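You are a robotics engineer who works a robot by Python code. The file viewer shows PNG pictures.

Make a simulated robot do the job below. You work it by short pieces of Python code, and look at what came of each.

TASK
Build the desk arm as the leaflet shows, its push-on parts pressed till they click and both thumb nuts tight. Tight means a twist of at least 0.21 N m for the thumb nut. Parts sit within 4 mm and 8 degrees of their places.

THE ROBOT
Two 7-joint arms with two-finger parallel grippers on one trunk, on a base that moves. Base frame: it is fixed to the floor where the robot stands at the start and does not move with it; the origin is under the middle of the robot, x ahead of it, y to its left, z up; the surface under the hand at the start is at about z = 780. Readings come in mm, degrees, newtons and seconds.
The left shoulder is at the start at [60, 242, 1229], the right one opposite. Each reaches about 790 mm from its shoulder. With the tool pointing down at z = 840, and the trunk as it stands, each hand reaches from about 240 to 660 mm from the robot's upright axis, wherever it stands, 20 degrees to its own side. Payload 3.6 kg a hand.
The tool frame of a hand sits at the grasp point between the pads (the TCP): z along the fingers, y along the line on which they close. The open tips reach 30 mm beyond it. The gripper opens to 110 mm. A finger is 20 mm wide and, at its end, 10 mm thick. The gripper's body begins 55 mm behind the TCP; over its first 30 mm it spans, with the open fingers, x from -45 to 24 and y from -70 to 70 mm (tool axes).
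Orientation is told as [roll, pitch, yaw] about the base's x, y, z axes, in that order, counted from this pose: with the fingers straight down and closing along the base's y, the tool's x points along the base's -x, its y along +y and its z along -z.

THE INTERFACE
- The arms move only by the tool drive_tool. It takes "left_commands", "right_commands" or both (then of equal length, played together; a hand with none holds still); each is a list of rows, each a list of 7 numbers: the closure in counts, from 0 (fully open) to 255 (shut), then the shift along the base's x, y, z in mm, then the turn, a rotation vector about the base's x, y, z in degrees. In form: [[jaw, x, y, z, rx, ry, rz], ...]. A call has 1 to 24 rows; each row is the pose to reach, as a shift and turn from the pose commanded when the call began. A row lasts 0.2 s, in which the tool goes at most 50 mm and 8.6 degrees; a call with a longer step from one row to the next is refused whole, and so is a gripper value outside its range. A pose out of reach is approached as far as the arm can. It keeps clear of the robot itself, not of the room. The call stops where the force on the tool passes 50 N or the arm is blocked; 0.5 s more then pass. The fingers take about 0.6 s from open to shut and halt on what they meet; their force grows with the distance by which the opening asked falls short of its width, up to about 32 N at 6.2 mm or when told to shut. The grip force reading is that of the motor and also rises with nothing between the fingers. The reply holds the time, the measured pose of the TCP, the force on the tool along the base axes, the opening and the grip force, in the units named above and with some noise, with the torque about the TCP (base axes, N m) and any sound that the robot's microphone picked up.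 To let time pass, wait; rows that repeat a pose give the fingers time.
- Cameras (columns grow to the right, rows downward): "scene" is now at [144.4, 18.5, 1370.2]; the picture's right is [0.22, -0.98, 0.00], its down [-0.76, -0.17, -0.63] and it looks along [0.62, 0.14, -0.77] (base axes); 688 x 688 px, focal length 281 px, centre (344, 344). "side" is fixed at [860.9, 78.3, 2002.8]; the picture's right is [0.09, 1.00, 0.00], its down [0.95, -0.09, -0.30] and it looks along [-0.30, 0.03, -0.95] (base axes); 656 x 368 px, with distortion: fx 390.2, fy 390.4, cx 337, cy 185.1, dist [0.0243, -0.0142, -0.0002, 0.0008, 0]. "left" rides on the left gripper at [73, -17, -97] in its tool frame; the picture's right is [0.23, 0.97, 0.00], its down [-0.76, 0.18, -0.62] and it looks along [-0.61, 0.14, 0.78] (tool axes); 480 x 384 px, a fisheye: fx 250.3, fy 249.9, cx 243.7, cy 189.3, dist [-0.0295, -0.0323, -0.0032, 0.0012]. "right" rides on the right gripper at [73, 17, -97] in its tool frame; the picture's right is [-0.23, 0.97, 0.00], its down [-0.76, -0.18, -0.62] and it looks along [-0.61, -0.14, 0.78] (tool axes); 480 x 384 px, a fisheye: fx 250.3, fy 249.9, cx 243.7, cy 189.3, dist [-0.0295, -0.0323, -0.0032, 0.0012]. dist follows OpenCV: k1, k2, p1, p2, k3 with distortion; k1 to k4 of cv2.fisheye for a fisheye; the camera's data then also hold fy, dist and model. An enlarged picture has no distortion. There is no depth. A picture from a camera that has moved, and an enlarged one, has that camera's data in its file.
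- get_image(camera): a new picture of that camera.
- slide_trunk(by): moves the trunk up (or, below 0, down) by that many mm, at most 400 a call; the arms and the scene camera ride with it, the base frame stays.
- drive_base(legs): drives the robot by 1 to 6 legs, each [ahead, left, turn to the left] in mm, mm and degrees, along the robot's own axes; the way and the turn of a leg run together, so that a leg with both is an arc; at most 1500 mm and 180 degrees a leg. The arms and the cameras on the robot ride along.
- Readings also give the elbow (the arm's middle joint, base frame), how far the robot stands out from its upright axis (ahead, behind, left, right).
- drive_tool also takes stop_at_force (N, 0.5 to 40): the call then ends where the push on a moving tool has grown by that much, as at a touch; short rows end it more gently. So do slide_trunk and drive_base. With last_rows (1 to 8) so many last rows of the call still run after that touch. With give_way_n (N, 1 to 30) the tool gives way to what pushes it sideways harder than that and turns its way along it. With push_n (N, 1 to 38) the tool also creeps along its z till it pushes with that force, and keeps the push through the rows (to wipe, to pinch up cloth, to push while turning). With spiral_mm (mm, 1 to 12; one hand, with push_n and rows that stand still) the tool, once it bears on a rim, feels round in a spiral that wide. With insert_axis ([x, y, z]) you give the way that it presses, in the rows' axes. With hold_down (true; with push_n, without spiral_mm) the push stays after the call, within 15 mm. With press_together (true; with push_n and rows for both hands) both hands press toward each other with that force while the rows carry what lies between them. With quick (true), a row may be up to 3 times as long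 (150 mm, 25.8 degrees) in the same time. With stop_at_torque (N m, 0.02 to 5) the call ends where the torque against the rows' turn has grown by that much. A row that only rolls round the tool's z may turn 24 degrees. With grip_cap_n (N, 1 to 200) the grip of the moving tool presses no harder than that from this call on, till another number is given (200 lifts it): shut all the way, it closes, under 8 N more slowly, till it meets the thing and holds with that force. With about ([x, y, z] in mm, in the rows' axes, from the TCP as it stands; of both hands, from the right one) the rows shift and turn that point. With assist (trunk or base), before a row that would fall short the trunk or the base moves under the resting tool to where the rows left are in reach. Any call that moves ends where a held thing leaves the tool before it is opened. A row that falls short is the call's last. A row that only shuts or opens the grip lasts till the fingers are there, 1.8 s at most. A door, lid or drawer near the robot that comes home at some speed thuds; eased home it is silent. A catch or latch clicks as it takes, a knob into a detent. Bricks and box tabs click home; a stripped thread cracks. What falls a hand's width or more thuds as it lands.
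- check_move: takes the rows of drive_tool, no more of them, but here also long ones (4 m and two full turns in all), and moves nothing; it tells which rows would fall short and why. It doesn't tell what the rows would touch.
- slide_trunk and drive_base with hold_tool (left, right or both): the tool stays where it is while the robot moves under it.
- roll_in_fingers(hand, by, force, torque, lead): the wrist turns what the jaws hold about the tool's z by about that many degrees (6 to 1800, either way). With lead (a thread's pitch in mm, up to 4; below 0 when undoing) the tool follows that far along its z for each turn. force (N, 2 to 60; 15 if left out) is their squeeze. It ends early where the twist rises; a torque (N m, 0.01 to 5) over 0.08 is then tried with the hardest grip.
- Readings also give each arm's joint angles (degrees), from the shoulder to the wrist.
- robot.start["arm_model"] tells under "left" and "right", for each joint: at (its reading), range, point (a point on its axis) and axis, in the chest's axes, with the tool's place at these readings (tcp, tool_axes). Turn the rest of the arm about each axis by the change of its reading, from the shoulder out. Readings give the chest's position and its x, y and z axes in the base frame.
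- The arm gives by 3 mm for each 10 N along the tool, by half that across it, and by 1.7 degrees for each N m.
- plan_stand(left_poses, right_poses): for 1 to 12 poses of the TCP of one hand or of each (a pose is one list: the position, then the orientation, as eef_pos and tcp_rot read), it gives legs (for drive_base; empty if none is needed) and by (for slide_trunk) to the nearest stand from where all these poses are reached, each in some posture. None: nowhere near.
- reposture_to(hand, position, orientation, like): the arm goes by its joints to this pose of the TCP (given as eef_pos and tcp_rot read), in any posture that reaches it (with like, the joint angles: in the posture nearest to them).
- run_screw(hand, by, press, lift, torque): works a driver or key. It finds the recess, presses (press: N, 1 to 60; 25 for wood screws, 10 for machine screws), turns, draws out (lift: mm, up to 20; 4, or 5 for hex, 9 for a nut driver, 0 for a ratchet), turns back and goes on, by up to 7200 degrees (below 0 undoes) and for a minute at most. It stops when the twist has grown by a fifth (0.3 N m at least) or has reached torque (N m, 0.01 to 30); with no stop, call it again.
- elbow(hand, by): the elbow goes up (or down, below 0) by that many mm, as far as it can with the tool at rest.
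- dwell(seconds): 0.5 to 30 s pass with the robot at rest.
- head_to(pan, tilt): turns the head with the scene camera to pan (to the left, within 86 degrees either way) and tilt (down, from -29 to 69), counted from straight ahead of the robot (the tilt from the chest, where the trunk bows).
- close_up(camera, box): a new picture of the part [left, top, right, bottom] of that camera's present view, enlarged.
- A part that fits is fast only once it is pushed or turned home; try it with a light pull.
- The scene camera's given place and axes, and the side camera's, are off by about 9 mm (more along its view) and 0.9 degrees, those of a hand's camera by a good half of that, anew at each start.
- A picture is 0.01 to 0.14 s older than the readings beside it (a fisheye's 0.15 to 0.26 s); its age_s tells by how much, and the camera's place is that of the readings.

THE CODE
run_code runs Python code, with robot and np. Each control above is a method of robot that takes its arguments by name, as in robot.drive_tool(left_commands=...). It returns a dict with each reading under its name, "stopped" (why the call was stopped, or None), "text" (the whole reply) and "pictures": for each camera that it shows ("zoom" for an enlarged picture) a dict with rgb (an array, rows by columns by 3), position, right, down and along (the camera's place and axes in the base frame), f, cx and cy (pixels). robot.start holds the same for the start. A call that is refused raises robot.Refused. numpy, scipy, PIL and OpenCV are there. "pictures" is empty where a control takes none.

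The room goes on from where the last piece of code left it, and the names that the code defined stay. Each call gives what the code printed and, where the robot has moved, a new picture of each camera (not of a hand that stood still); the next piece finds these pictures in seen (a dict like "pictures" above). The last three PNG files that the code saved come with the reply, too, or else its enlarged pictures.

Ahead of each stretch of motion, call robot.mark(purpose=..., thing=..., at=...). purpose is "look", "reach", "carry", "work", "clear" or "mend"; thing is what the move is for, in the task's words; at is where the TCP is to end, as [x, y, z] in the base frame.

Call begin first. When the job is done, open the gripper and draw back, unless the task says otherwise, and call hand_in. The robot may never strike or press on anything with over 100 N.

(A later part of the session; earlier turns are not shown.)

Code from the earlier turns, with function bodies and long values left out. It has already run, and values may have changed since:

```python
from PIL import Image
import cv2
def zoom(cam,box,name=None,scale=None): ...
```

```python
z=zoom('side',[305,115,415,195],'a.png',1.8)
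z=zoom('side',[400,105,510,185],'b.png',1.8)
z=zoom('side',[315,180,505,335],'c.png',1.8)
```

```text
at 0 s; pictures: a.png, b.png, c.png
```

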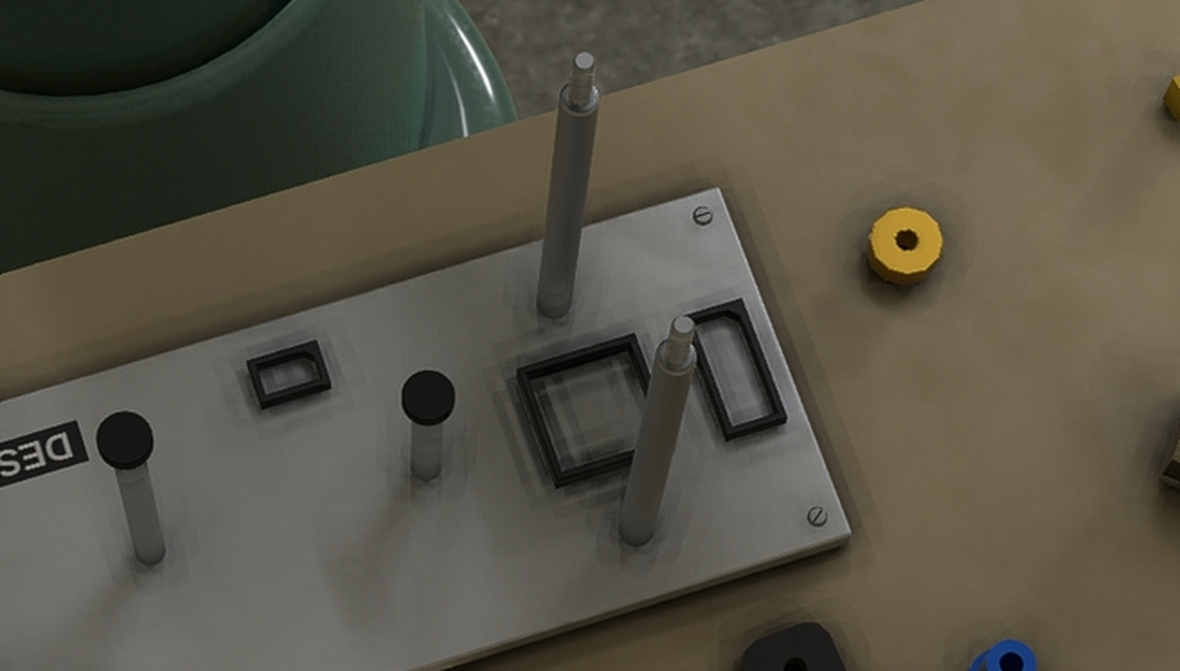

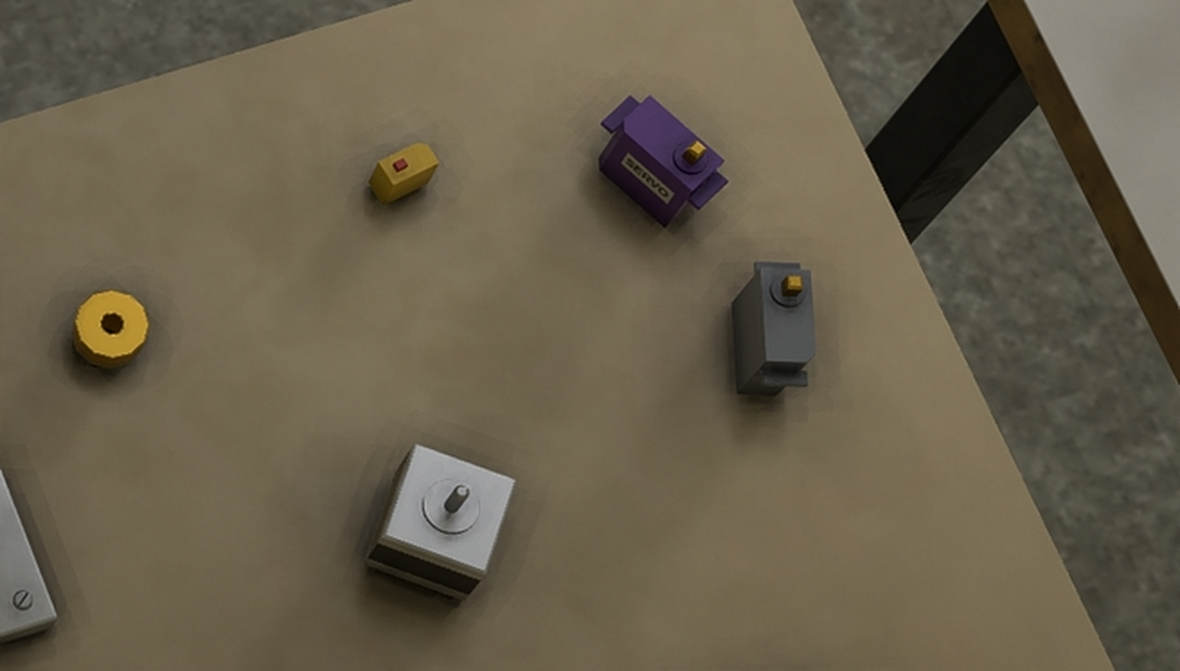

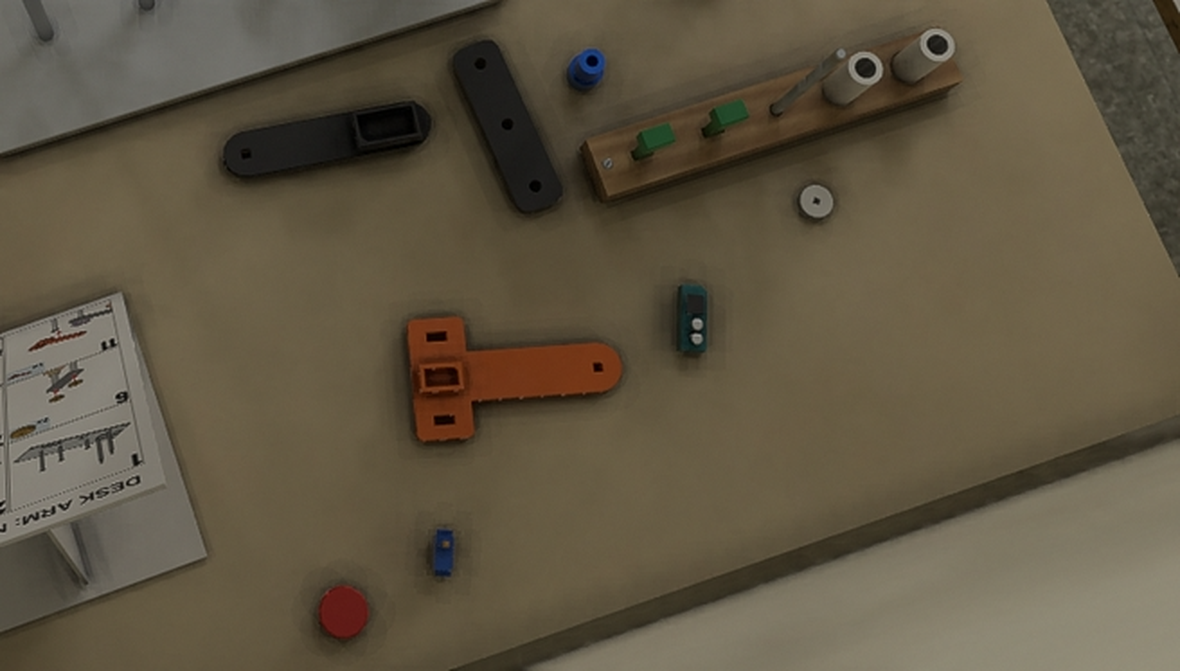

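```python
from scipy.spatial.transform import Rotation as Rot
from scipy.optimize import least_squares
from PIL import ImageDraw
import pickle
np.set_printoptions(precision=2,suppress=True,linewidth=160)
R0=np.diag([-1.,1,-1])
def rpy2R(rpy): return Rot.from_euler('xyz',rpy,degrees=True).as_matrix()@R0
def R2rpy(R): return Rot.from_matrix(R@R0.T).as_euler('xyz',degrees=True)
last=robot.start
shots={}
def camR(z):
    M=np.stack([z['right'],z['down'],z['along']],1); U,_,Vt=np.linalg.svd(M); return U@Vt
def shot(name,cam,box,out=None,size=1100,gain=None):
    r=robot.close_up(camera=cam,box=[int(round(b)) for b in box]); z=dict(r['pictures']['zoom'])
    im=Image.fromarray(z['rgb']); s=size/im.width
    im=im.resize((size,int(round(im.height*s))),Image.LANCZOS)
    d=dict(cam=cam,p=np.array(z['position']),R=camR(z),f=z['f']*s,cx=z['cx']*s,cy=z['cy']*s,img=np.array(im),raw={k:v for k,v in z.items() if k!='rgb'})
    shots[name]=d
    if out: save(d['img'],out,gain)
    return d
def save(a,out,gain=None):
    a=a.astype(float)
    if gain is None: gain=0.7
    a=255*(a/255)**gain
    Image.fromarray(np.clip(a,0,255).astype(np.uint8)).save(out)
for c in ['left','right','side']:
    print(c,{k:v for k,v in robot.start['pictures'][c].items() if k!='rgb'})
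d=shot('L0a','left',[40,50,200,178],'a.png'); print(d['raw'])
d=shot('L0b','left',[170,60,330,188],'b.png'); print(d['raw'])
d=shot('R0a','right',[240,0,400,128],'c.png'); print(d['raw'])
```

```text
left {'position': array([ 206. ,  410.2, 1322.3]), 'right': array([-0.23,  0.97, -0.  ]), 'down': array([0.76, 0.18, 0.62]), 'along': array([ 0.61,  0.14, -0.78]), 'f': 250.3, 'cx': 243.7, 'cy': 189.3, 'fy': 249.9, 'dist': array([-0.03, -0.03, -0.  ,  0.  ]), 'model': 'fisheye', 'age_s': 0.243}
right {'position': array([ 338.2,   16.7, 1332.1]), 'right': array([0.23, 0.97, 0.  ]), 'down': array([ 0.76, -0.18,  0.62]), 'along': array([ 0.61, -0.14, -0.78]), 'f': 250.3, 'cx': 243.7, 'cy': 189.3, 'fy': 249.9, 'dist': array([-0.03, -0.03, -0.  ,  0.  ]), 'model': 'fisheye', 'age_s': 0.216}
side {'position': array([ 860.9,   78.3, 2002.8]), 'right': array([0.09, 1.  , 0.  ]), 'down': array([ 0.95, -0.09, -0.3 ]), 'along': array([-0.3 ,  0.03, -0.95]), 'f': 390.2, 'cx': 337.0, 'cy': 185.1, 'fy': 390.4, 'dist': array([ 0.02, -0.01, -0.  ,  0.  ,  0.  ]), 'model': 'radial', 'age_s': 0.036}
{'position': array([ 206. ,  410.2, 1322.3]), 'right': array([-0.23,  0.97, -0.  ]), 'down': array([0.76, 0.18, 0.62]), 'along': array([ 0.61,  0.14, -0.78]), 'f': 359.5, 'cx': 543.2, 'cy': 434.1, 'age_s': 0.243}
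{'position': array([ 206. ,  410.2, 1322.3]), 'right': array([-0.23,  0.97, -0.  ]), 'down': array([0.76, 0.18, 0.62]), 'along': array([ 0.61,  0.14, -0.78]), 'f': 641.4, 'cx': 219.1, 'cy': 437.2, 'age_s': 0.243}
{'position': array([ 338.2,   16.7, 1332.1]), 'right': array([0.23, 0.97, 0.  ]), 'down': array([ 0.76, -0.18,  0.62]), 'along': array([ 0.61, -0.14, -0.78]), 'f': 411.6, 'cx': 7.9, 'cy': 577.6, 'age_s': 0.216}
at 0 s; pictures: a.png, b.png, c.png
```

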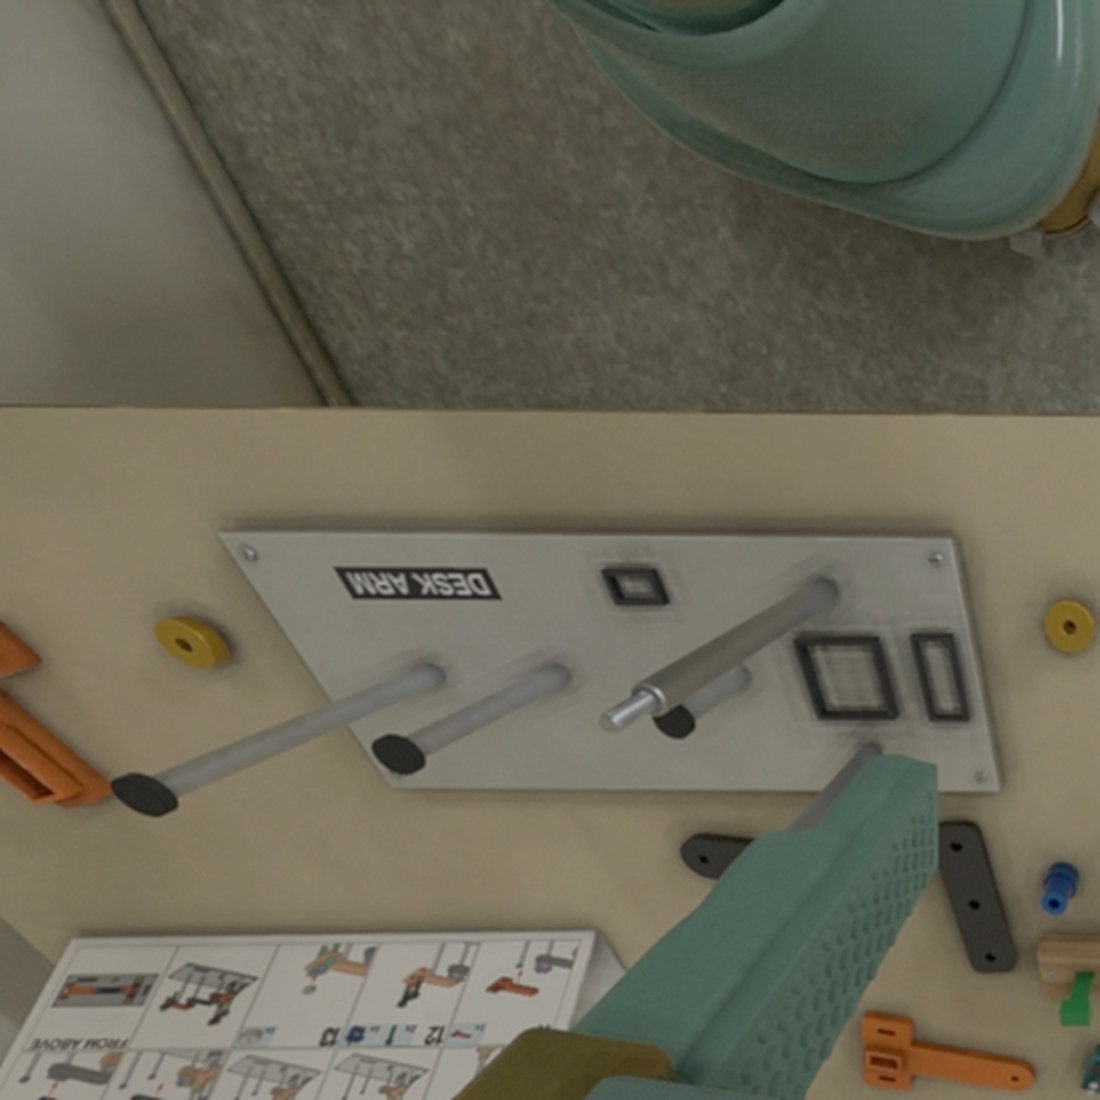

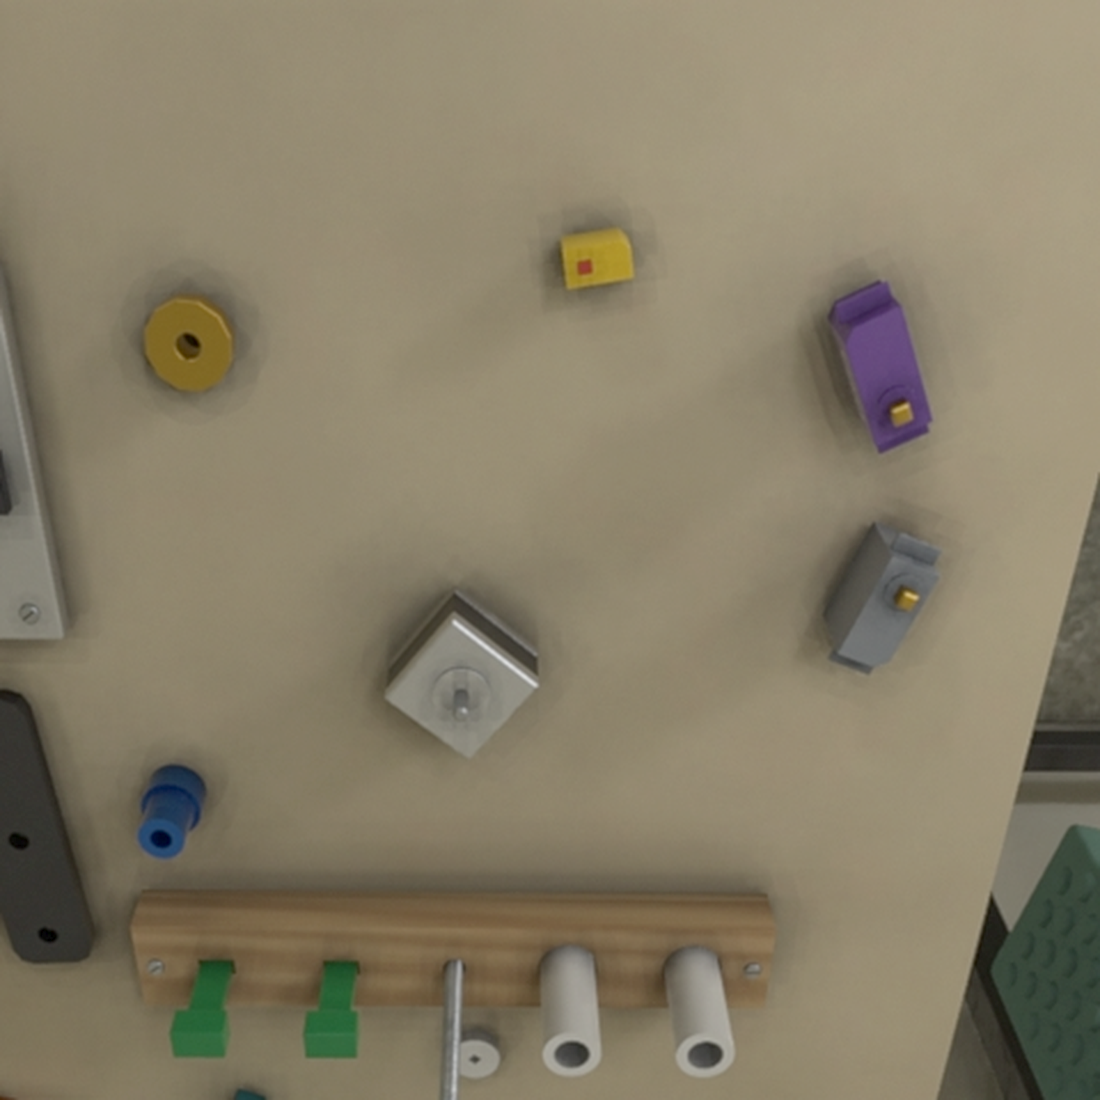

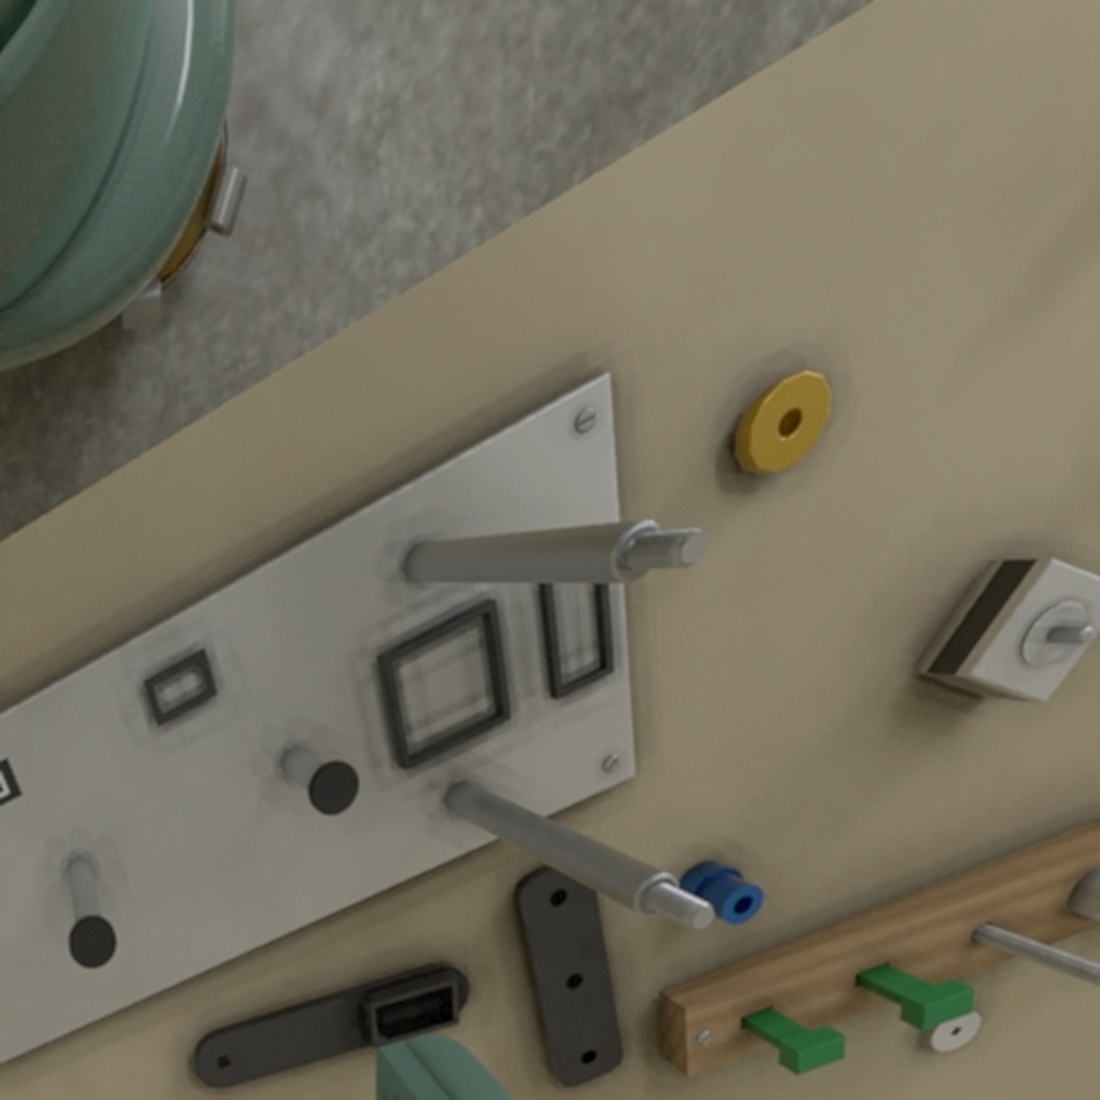

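```python
shot('Sa','scene',[243,330,358,445]);shot('Sb','scene',[345,330,485,445]);shot('Sc','scene',[95,330,245,450]);shot('Sd','scene',[150,255,290,365]);shot('Se','scene',[250,260,380,370]);shot('Sf','scene',[490,340,605,455])
shot('Da','side',[305,115,415,195],size=1180);shot('Db','side',[400,105,510,185],size=1180);shot('Dc','side',[315,180,505,335],size=1180)
obs={}
obs['Sa']=dict(BL=(210,428),FL=(110,937),rodN=(236,319),p1=(727,488),barN=(355,261),linkH=(1053,224),coup=(80,106))
obs['Sb']=dict(BR=(653,445),FR=(750,859),p2=(242,390),p3=(605,269),nutR=(971,687))
obs['Sc']=dict(nutL=(945,710),step=(718,319),btn=(448,787),purp=(100,631),grey=(163,444),rackL=(520,59))
obs['Sd']=dict(rackL=(124,651),rackR=(887,651),lead=(336,313),sp1=(124,532),sp2=(293,532),pin=(555,552),rodF=(995,610),rodN=(926,968))
obs['Se']=dict(orH=(334,388),red=(934,206))
obs['Da']=dict(FL=(703,215),BL=(817,516),rodN=(584,61),rodF=(683,325),p1=(428,394),p2=(125,436),nutL=(906,240))
obs['Db']=dict(nutL=(112,323),step=(461,491),btn=(401,164),purp=(696,148),grey=(794,282))
obs['Dc']=dict(linkH=(246,153),barN=(480,64),barM=(507,124),barF=(535,186),coup=(592,61),rackR=(608,163),lead=(841,54),sp2=(865,68),sp1=(937,45),pin=(816,201),orH=(598,367),red=(343,613))
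obs['L0a']=dict(FR=(249,552),FL=(936,559),BL=(981,776),nutR=(184,645),nutL=(1070,627),p3=(143,795),p2=(397,755),rodN=(609,721),barN=(956,846),barM=(974,904),barF=(990,957),linkH=(704,859),coup=(1054,904),orH=(1015,1078))
obs['L0b']=dict(nutL=(188,346),BL=(29,613),btn=(585,267),purp=(902,414),grey=(907,600),step=(461,711),coup=(161,838),rackR=(156,967),rackL=(753,969),sp2=(572,1054),sp1=(705,1054),pin=(475,1058),barM=(18,841),barF=(48,935))
obs['R0a']=dict(FL=(585,420),BL=(611,763),nutL=(790,422),rodN=(692,547),rodF=(703,914),p1=(334,788),p2=(92,942),coup=(743,903),barN=(559,897),barM=(574,981),barF=(589,1056),linkH=(224,1061),rackR=(704,1038),pin=(957,1030),step=(1087,633))
for i in range(3):
    r=robot.get_image(camera='right'); print(r.keys()); print(r['pictures']['right']['position'],repr(r['pictures']['right']['along'].tolist()))
shot('R0b','right',[90,40,250,168],'a.png')
shot('Dd','side',[155,150,325,260],'b.png',size=1180)
shot('R0c','right',[290,120,420,230],'c.png')
```

```text
dict_keys(['stopped', 'text', 'taken', 'pictures'])
[ 338.2   16.7 1332.1] [0.6054, -0.1417, -0.7831]
dict_keys(['stopped', 'text', 'taken', 'pictures'])
[ 338.2   16.7 1332.1] [0.6054, -0.1417, -0.7831]
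dict_keys(['stopped', 'text', 'taken', 'pictures'])
[ 338.2   16.7 1332.1] [0.6054, -0.1417, -0.7831]
at 0 s; pictures: a.png, b.png, c.png
```

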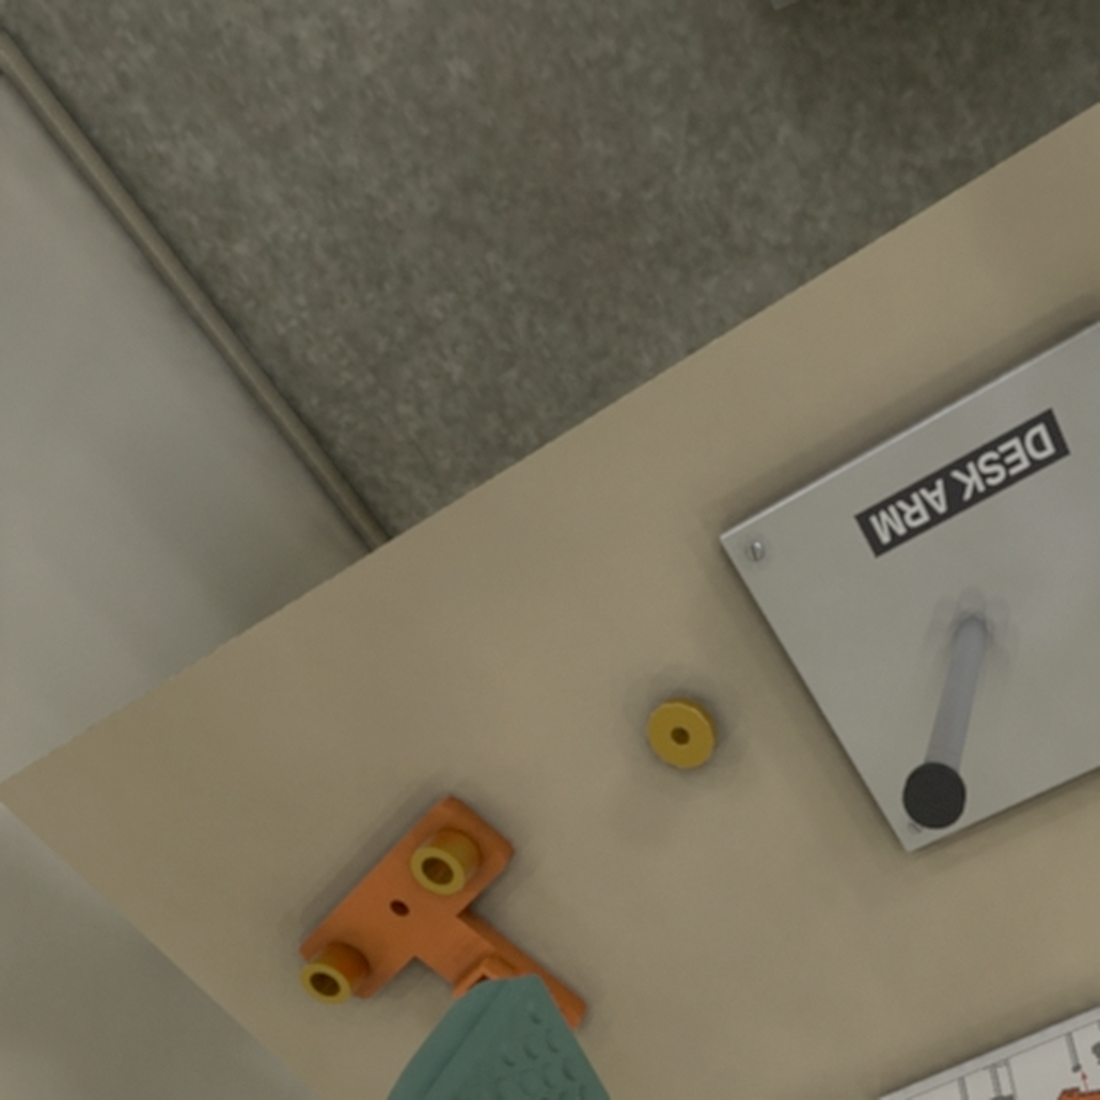

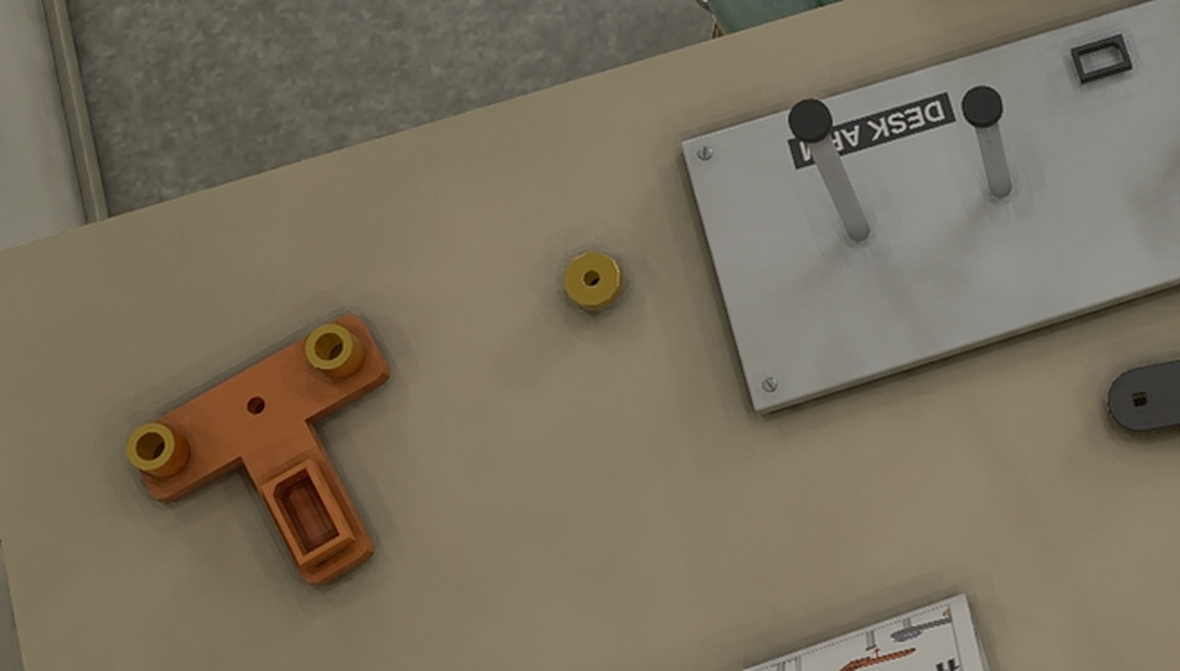

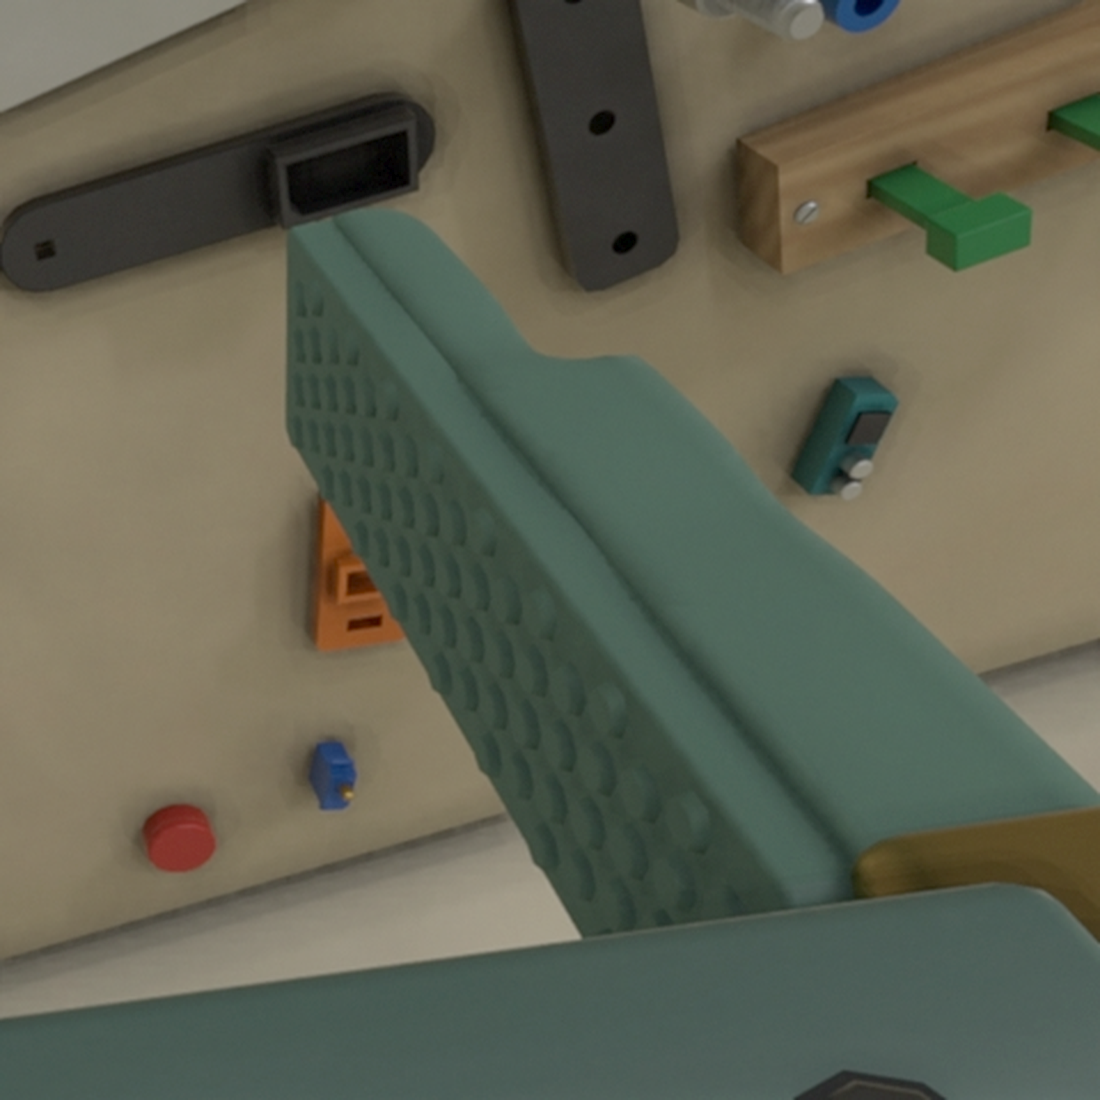

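```python
obs['R0b']=dict(FR=(755,551),nutR=(680,736),p3=(935,797),carH=(400,908),bushA=(438,871),bushB=(326,984))
obs['Dd']=dict(FR=(705,153),BR=(769,384),p3=(810,118),p2=(982,103),nutR=(591,278),carH=(256,405),bushA=(329,346),bushB=(150,445),linkH=(1140,399))
obs['R0c']=dict(linkH=(45,250),barM=(601,122),barF=(625,242),rackR=(807,212),red=(180,845),rodF=(802,21))
obs['Sf']=dict(carH=(535,578),bushA=(404,580),bushB=(768,488))
cams=['scene','side','left','right']
corr={c:np.zeros(6) for c in cams}
def pose_of(s,cr=None):
    c=(cr or corr)[s['cam']]
    return s['p']+s['R']@c[:3], s['R']@Rot.from_rotvec(np.radians(c[3:])).as_matrix()
def proj(s,X,cr=None):
    if isinstance(s,str): s=shots[s]
    p,R=pose_of(s,cr); Y=(np.asarray(X,float)-p)@R
    return np.stack([s['f']*Y[...,0]/Y[...,2]+s['cx'],s['f']*Y[...,1]/Y[...,2]+s['cy']],-1)
def ray(s,uv):
    if isinstance(s,str): s=shots[s]
    p,R=pose_of(s); d=R@np.array([(uv[0]-s['cx'])/s['f'],(uv[1]-s['cy'])/s['f'],1]); return p,d/np.linalg.norm(d)
def onz(s,uv,z):
    p,d=ray(s,uv); return p+d*(z-p[2])/d[2]
def tri(lst):
    A=np.zeros((3,3));b=np.zeros(3)
    for s,uv in lst:
        p,d=ray(s,uv);M=np.eye(3)-np.outer(d,d);A+=M;b+=M@p
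    return np.linalg.solve(A,b)
P={}
def BA(extra=None,verbose=True):
    names=sorted({n for o in obs.values() for n in o})
    names=[n for n in names if len({tuple(np.round(shots[s]['p'],-1)) for s in obs if n in obs[s]})>1]
    X0=np.array([tri([(s,obs[s][n]) for s in obs if n in obs[s]]) for n in names])
    idx={n:i for i,n in enumerate(names)}
    L=[(s,[idx[n] for n in o if n in idx],np.array([o[n] for n in o if n in idx],float)) for s,o in obs.items()]
    L=[l for l in L if len(l[1])]
    def res(x):
        cr={c:x[6*i:6*i+6] for i,c in enumerate(cams)}; X=x[24:].reshape(-1,3); out=[]
        for s,ii,uv in L: out.append(((proj(s,X[ii],cr)-uv)/1.2).ravel())
        for c in cams:
            sg=np.array([5,5,8,.55,.55,.55]) if c in('scene','side') else np.array([3,3,4,.3,.3,.3])
            out.append(cr[c]/sg)
        g=lambda n:X[idx[n]]
        out.append(np.array([g('FL')[2]-g('BR')[2],g('BL')[2]-g('FR')[2],g('FL')[2]-g('BL')[2],g('rackL')[2]-g('rackR')[2],g('nutL')[2]-g('nutR')[2],g('rodN')[2]-g('rodF')[2]])/0.2)
        if extra: out.append(extra(cr,g))
        return np.concatenate(out)
    x0=np.concatenate([np.concatenate([corr[c] for c in cams]),X0.ravel()])
    so=least_squares(res,x0,loss='soft_l1',f_scale=2)
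    for i,c in enumerate(cams): corr[c]=so.x[6*i:6*i+6]
    for n in names: P[n]=so.x[24:].reshape(-1,3)[idx[n]]
    if verbose:
        for c in cams: print(c,corr[c])
        for s,ii,uv in L:
            e=proj(s,np.array([P[names[i]] for i in ii]))-uv; print(s,round(float(np.sqrt((e**2).mean())),2),end='; ')
        print()
BA()
for n in P: print(n,P[n])
u=(P['FR']+P['BR']-P['FL']-P['BL'])/2; print(u,np.linalg.norm(u),np.degrees(np.arctan2(u[1],u[0])))
v=(P['BL']+P['BR']-P['FL']-P['FR'])/2; print(v,np.linalg.norm(v),np.degrees(np.arctan2(v[1],v[0])))
```

```text
scene [-0.27 -3.29 -0.15 -0.23  0.66  0.11]
side [ -0.37  -0.89 -11.87  -0.17   0.12   0.21]
left [-2.63 -1.08 -6.45 -0.11 -0.14  0.11]
right [ 3.41 -2.06  7.68  0.2  -0.22 -0.55]
Sa 0.42; Sb 0.51; Sc 0.47; Sd 0.56; Se 1.17; Da 0.32; Db 0.42; Dc 0.37; L0a 0.57; L0b 0.52; R0a 0.73; R0b 0.43; Dd 0.37; R0c 1.12; Sf 0.16; 
BL [473.9  281.7  790.36]
BR [ 560.82 -109.41  790.33]
FL [342.28 252.44 790.33]
FR [ 429.03 -138.55  790.35]
barF [630.64 293.31 788.05]
barM [582.37 279.   787.99]
barN [534.08 265.47 787.36]
btn [306.27 457.86 800.14]
bushA [ 524.23 -333.37  811.36]
bushB [ 568.42 -423.59  811.74]
carH [ 546.44 -378.6   789.25]
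coup [547.5  342.74 817.  ]
grey [381.72 597.01 822.71]
lead [594.55 474.5  952.91]
linkH [586.46  83.7  787.78]
nutL [361.77 332.5  792.93]
nutR [ 494.5  -200.86  792.92]
orH [765.07 319.71 787.26]
p1 [438.32 130.41 870.16]
p2 [462.79  19.71 920.55]
p3 [480.28 -57.74 968.89]
pin [660.77 497.85 786.71]
purp [321.24 569.51 822.92]
rackL [564.99 603.96 806.69]
rackR [622.96 344.71 806.69]
red [912.27 121.08 792.08]
rodF [ 472.37  210.47 1005.95]
rodN [ 373.87  188.57 1005.95]
sp1 [571.26 577.37 863.86]
sp2 [583.33 523.39 863.9 ]
step [458.27 449.05 829.35]
[  86.84 -391.05   -0.  ] 400.57381139563466 -77.47989172799493
[131.7   29.2    0.01] 134.8987710929428 12.500991079176991
at 0 s; pictures: none, as the robot has not moved
```

```python
def setframe():
    global O,E,TH
    u=(P['FR']+P['BR']-P['FL']-P['BL'])/2
    TH=np.degrees(np.arctan2(u[1],u[0]))+90
    t=np.radians(TH); E=np.array([[np.sin(t),-np.cos(t),0],[np.cos(t),np.sin(t),0],[0,0,1]])
    O=(P['rodF']+P['rodN'])/2*np.array([1,1,0])
setframe()
def W(a): return np.asarray(a,float)@E+O
def Q(X): return (np.asarray(X,float)-O)@E.T
for n in P: print(n,Q(P[n]).round(1),end='; ')
def fullproj(z,X,cam):
    p,R=pose_of(dict(cam=cam,p=np.array(z['position']),R=camR(z))); Y=(np.asarray(X,float)-p)@R
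    x,y=Y[...,0]/Y[...,2],Y[...,1]/Y[...,2]; r=np.hypot(x,y)+1e-9
    if cam in('left','right'):
        th=np.arctan2(np.hypot(Y[...,0],Y[...,1]),Y[...,2]);k=z['dist'];s=th*(1+k[0]*th**2+k[1]*th**4+k[2]*th**6+k[3]*th**8)/r*np.sign(Y[...,2])
    elif cam=='side': k=z['dist'];s=1+k[0]*r*r+k[1]*r**4
    else: s=1
    return np.stack([z['f']*x*s+z['cx'],z.get('fy',z['f'])*y*s+z['cy']],-1)
def look(name,cam,X,rad,out=None,size=800,gain=None):
    z=robot.get_image(camera=cam)['pictures'][cam]; H,Wd=z['rgb'].shape[:2]
    X=np.asarray(X,float); p=np.array(z['position']); R=camR(z)
    c=fullproj(z,X,cam); h=z['f']*rad/np.linalg.norm(X-p)
    if cam in('scene','side'): h/=((X-p)@R[:,2]/np.linalg.norm(X-p))**1.5
    hx,hy=(h*Wd/H,h)
    b=[c[0]-hx,c[1]-hy,c[0]+hx,c[1]+hy]
    b=[max(0,b[0]),max(0,b[1]),min(Wd,b[2]),min(H,b[3])]
    return shot(name,cam,b,out,size,gain)
def ortho(s,c,half,n=500,gain=0.7,step=10):
    if isinstance(s,str): s=shots[s]
    g=(np.arange(n)+.5-n/2)*2*half/n
    A,B=np.meshgrid(c[0]+g,c[1]-g); X=W(np.stack([A,B,np.full_like(A,c[2])],-1))
    uv=(proj(s,X)-0.5).astype(np.float32)
    im=cv2.remap(s['img'],uv[...,0],uv[...,1],cv2.INTER_CUBIC)
    im=Image.fromarray((255*(im/255.)**gain).astype(np.uint8)); d=ImageDraw.Draw(im); k=n/2/half
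    for a in np.arange(np.ceil((c[0]-half)/step)*step,c[0]+half,step):
        x=(a-c[0])*k+n/2; d.line([x,0,x,8],fill='white'); d.text((x+2,8),'%d'%a,fill='white')
        for b in np.arange(np.ceil((c[1]-half)/step)*step,c[1]+half,step):
            y=n/2-(b-c[1])*k; d.point([(x,y),(x+1,y),(x-1,y),(x,y+1),(x,y-1)],fill='cyan')
    for b in np.arange(np.ceil((c[1]-half)/step)*step,c[1]+half,step):
        y=n/2-(b-c[1])*k; d.line([0,y,8,y],fill='white'); d.text((10,y-5),'%d'%b,fill='white')
    return im
def tile(ims,out,cols=None):
    ims=[Image.fromarray(i) if isinstance(i,np.ndarray) else i for i in ims]
    cols=cols or len(ims); w=max(i.width for i in ims);h=max(i.height for i in ims)
    T=Image.new('RGB',(w*cols,h*((len(ims)+cols-1)//cols)))
    for k,i in enumerate(ims): T.paste(i,((k%cols)*w,(k//cols)*h))
    T.save(out)
tile([ortho(s,[-15,0,796],55,550) for s in['Sa','Da']]+[ortho(s,[110,-45,796],25,550) for s in['Sa','Da']],'a.png',2)
look('t1','scene',[411,0,1310],130,'b.png',900)
look('t2','side',[279,426,1310],130,'c.png',900)
```

```text
BL [-69.2  67.4 790.4]; BR [331.4  67.5 790.3]; FL [-69.2 -67.4 790.3]; FR [331.3 -67.5 790.3]; barF [-46.6 222.9 788.1]; barM [-43.1 172.7 788. ]; barN [-40.3 122.6 787.4]; btn [-277.5  -58.1  800.1]; bushA [542.1 -16.8 811.4]; bushB [639.8   6.8 811.7]; carH [591.1  -4.9 789.2]; coup [-112.8  152.5  817. ]; grey [-397.    45.8  822.7]; lead [-231.3  227.   952.9]; linkH [148.5 134.4 787.8]; nutL [-143.1  -31.1  792.9]; nutR [406.3 -17.1 792.9]; orH [-43.2 359.9 787.3]; p1 [ 70.8  -0.1 870.2]; p2 [184.1  -0.2 920.6]; p3 [263.5   0.  968.9]; pin [-239.7  296.7  786.7]; purp [-383.3  -19.2  822.9]; rackL [-364.1  226.2  806.7]; rackR [-98.4 226.6 806.7]; red [182.6 460.5 792.1]; rodF [  -0.    50.5 1005.9]; rodN [   0.   -50.5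 1006. ]; sp1 [-336.7  226.5  863.9]; sp2 [-281.4  226.6  863.9]; step [-236.    88.4  829.3];
at 0 s; pictures: a.png, b.png, c.png
```

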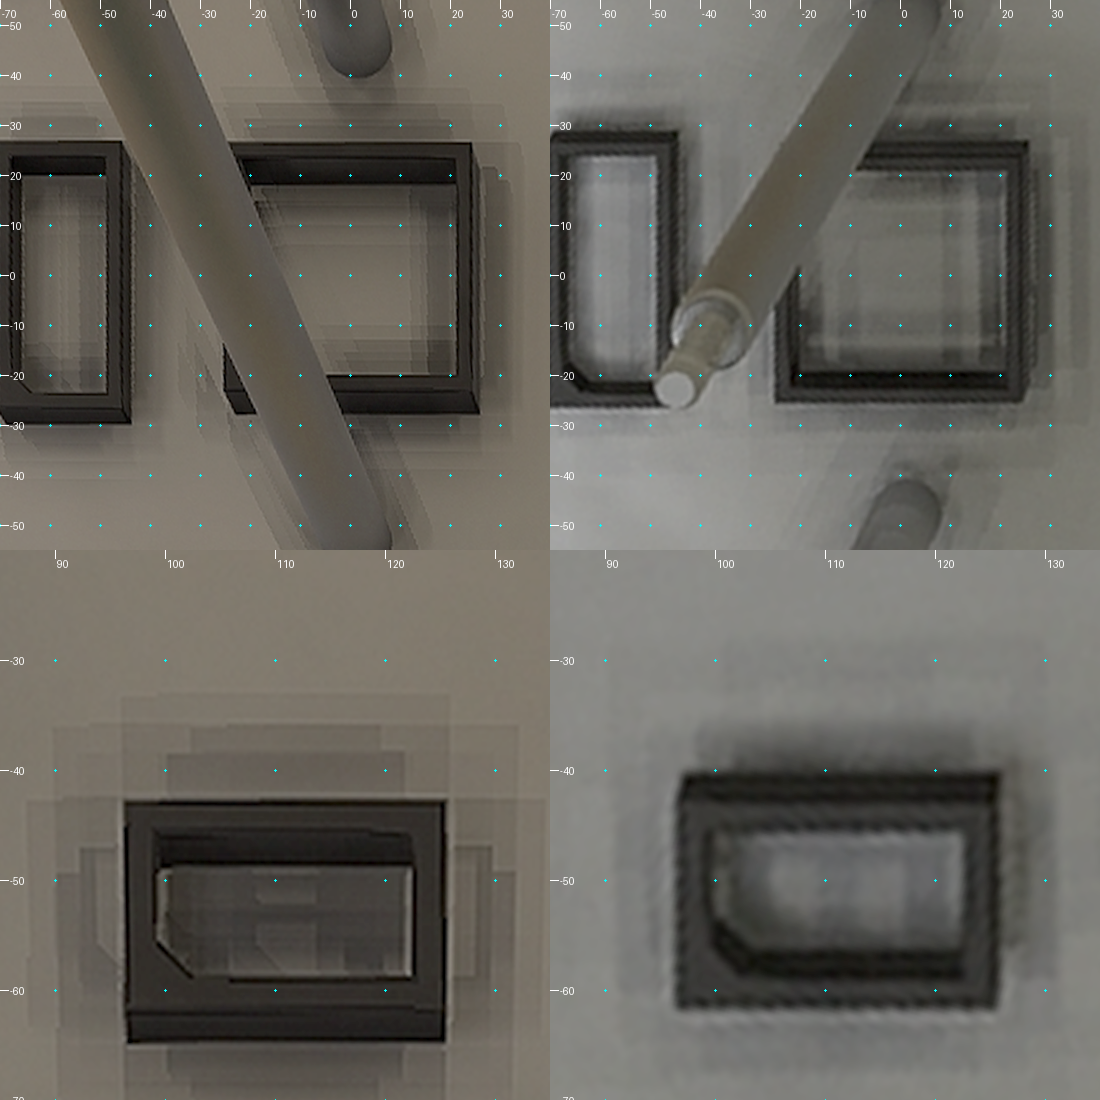

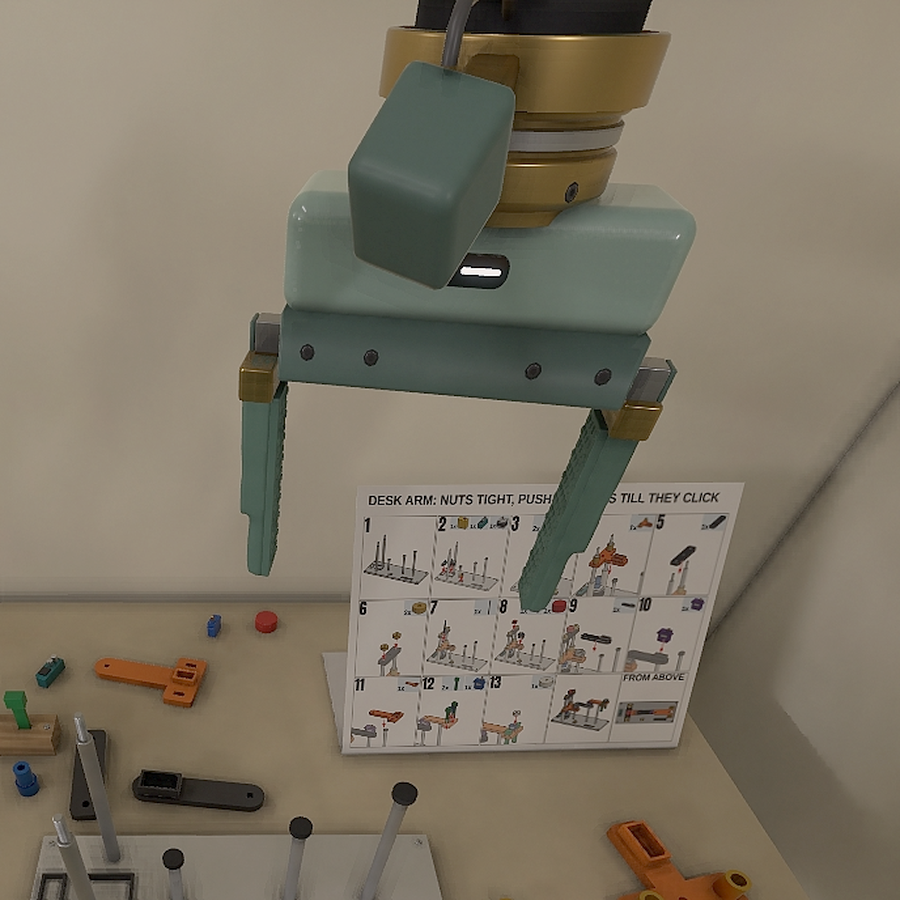

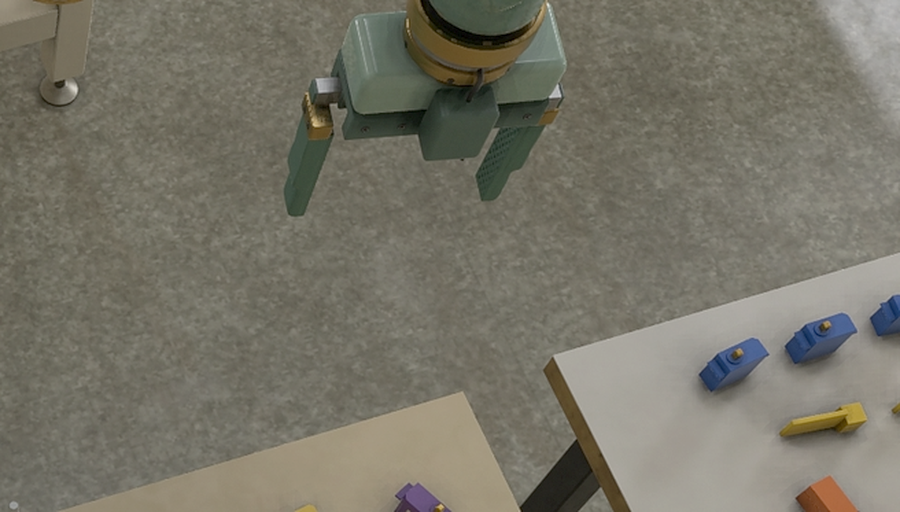

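```python
ims=[]
for nm,c,h in [('sw',[-281,-56,798.5],25),('st',[-236,88.4,812],40),('dr',[-130,345,794],40)]:
    for cam in ['scene','side','left']:
        look(nm+cam,cam,W(c),h*1.5); ims.append(ortho(nm+cam,c,h,400))
tile(ims,'a.png',3)
```

```text
at 0 s; pictures: a.png
```

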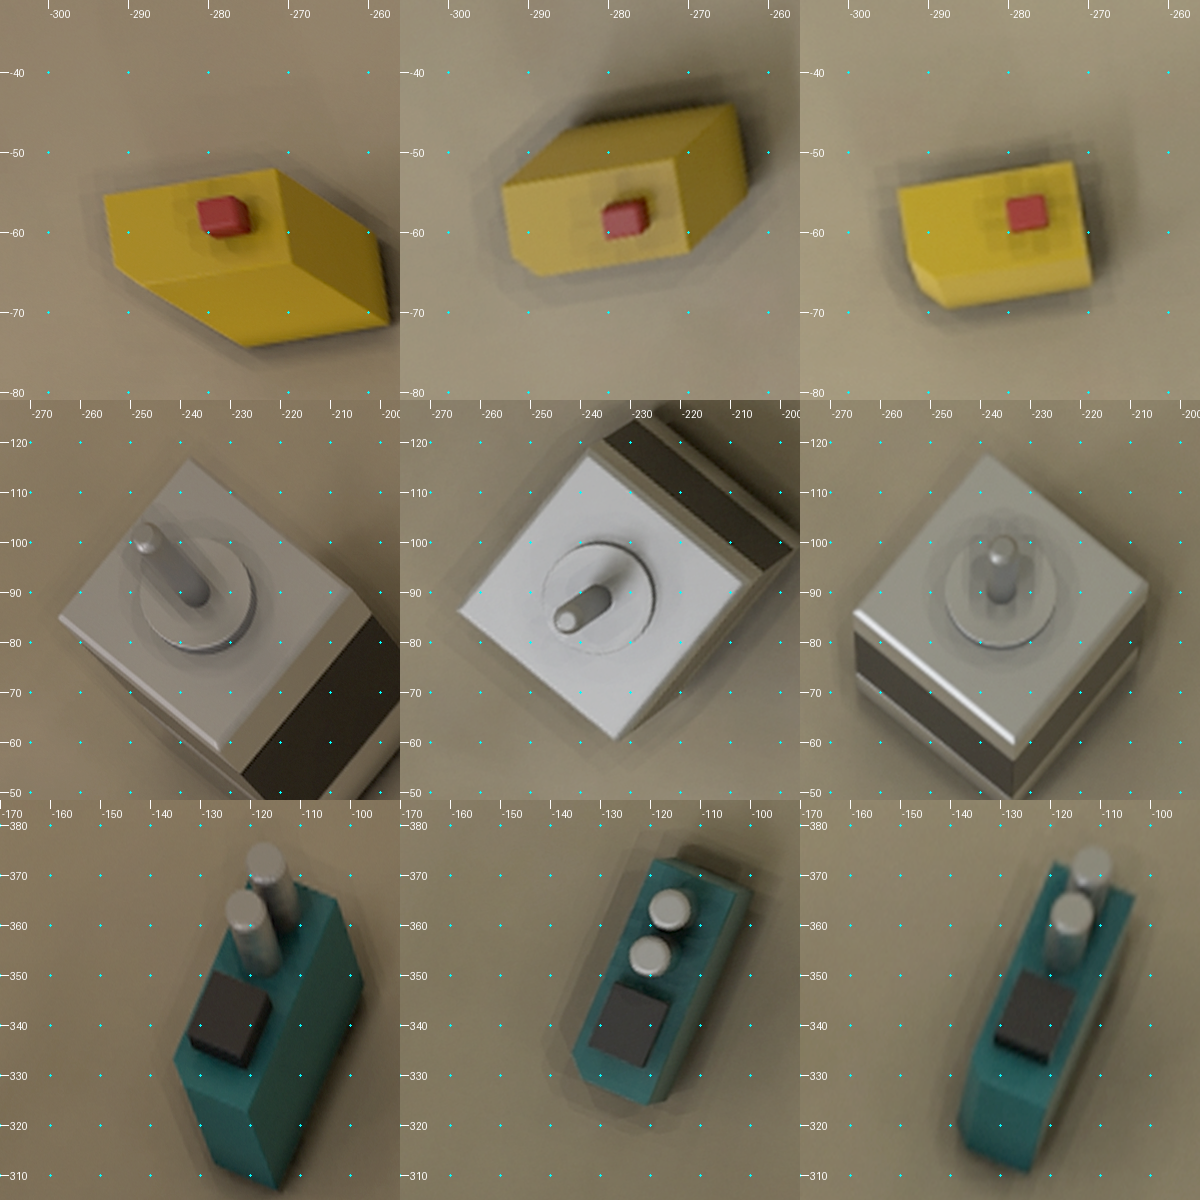

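```python
def TR(az,tilt=0,side=0):
    a=np.radians(az); t=np.radians(tilt)
    h=np.array([np.cos(a),np.sin(a),0])@E; up=np.array([0,0,1.])
    x=h*np.cos(t)+up*np.sin(t); z=h*np.sin(t)-up*np.cos(t)
    R=np.stack([x,np.cross(z,x),z],1)
    return Rot.from_rotvec(h*np.radians(side)).as_matrix()@R
def PS(q,R): return [float(v) for v in list(W(q))+list(R2rpy(R))]
print('table z',[tri([('swscene',proj('swscene',W([-257.3,-71.3,798.5]))),('swside',proj('swside',W([-262.5,-55.5,798.5])))])])
T={'sw':PS([-282,-59,815],TR(0)),'swP':PS([111,-52,825],TR(0)),'st':PS([-250,100,815],TR(-39,38)),'stP':PS([-14,0,825],TR(0,38)),
'dr':PS([-120,348,812],TR(-20,20)),'drV':PS([-120,348,812],TR(-110,0)),'red':PS([183,460,812],TR(-90)),'purp':PS([-383,-30,830],TR(-70)),'lead':PS([0,0,1180],TR(-90)),'spH':PS([-20,50,1100],TR(0,38))}
for k,p in T.items():
    r=robot.plan_stand(left_poses=[p]); print(k,r['text'])
r=robot.plan_stand(left_poses=list(T.values())); print(r)
r=robot.plan_stand(left_poses=[T[k] for k in ['sw','swP','st','stP','dr','spH']]); print(r)
r=robot.plan_stand(right_poses=[T['red']]); print(r)
r=robot.plan_stand(right_poses=[PS([575,65,820],TR(104)),PS([70,0,1060],TR(0)),PS([406,-17,812],TR(-90))]); print(r)
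look('t3','side',[50,0,500],400,'a.png',900)
```

```text
table z [array([302.98, 449.74, 778.52])]
sw legs: []
by: 0.0
swP legs: []
by: 0.0
st legs: []
by: -300.0
stP legs: []
by: 0.0
dr legs: [[225.0, 0.0, 0.0], [0.0, 0.0, -15.0]]
by: -100.0
drV legs: [[225.0, 0.0, 0.0]]
by: -100.0
red legs: [[225.0, 0.0, 0.0], [0.0, 0.0, -60.0]]
by: -100.0
purp legs: []
by: 0.0
lead legs: []
by: 0.0
spH legs: []
by: 0.0
{'stopped': None, 'text': 'legs: None\nby: None', 'legs': None, 'by': None, 'pictures': {}}
{'stopped': None, 'text': 'legs: [[75.0, 375.0, 0.0], [0.0, 0.0, -30.0]]\nby: 0.0', 'legs': [[75.0, 375.0, 0.0], [0.0, 0.0, -30.0]], 'by': 0.0, 'pictures': {}}
{'stopped': None, 'text': 'legs: [[225.0, 0.0, 0.0], [0.0, 0.0, 60.0]]\nby: -100.0', 'legs': [[225.0, 0.0, 0.0], [0.0, 0.0, 60.0]], 'by': -100.0, 'pictures': {}}
{'stopped': None, 'text': 'legs: [[75.0, 0.0, 0.0]]\nby: -100.0', 'legs': [[75.0, 0.0, 0.0]], 'by': -100.0, 'pictures': {}}
at 0 s; pictures: scene, side, a.png
```

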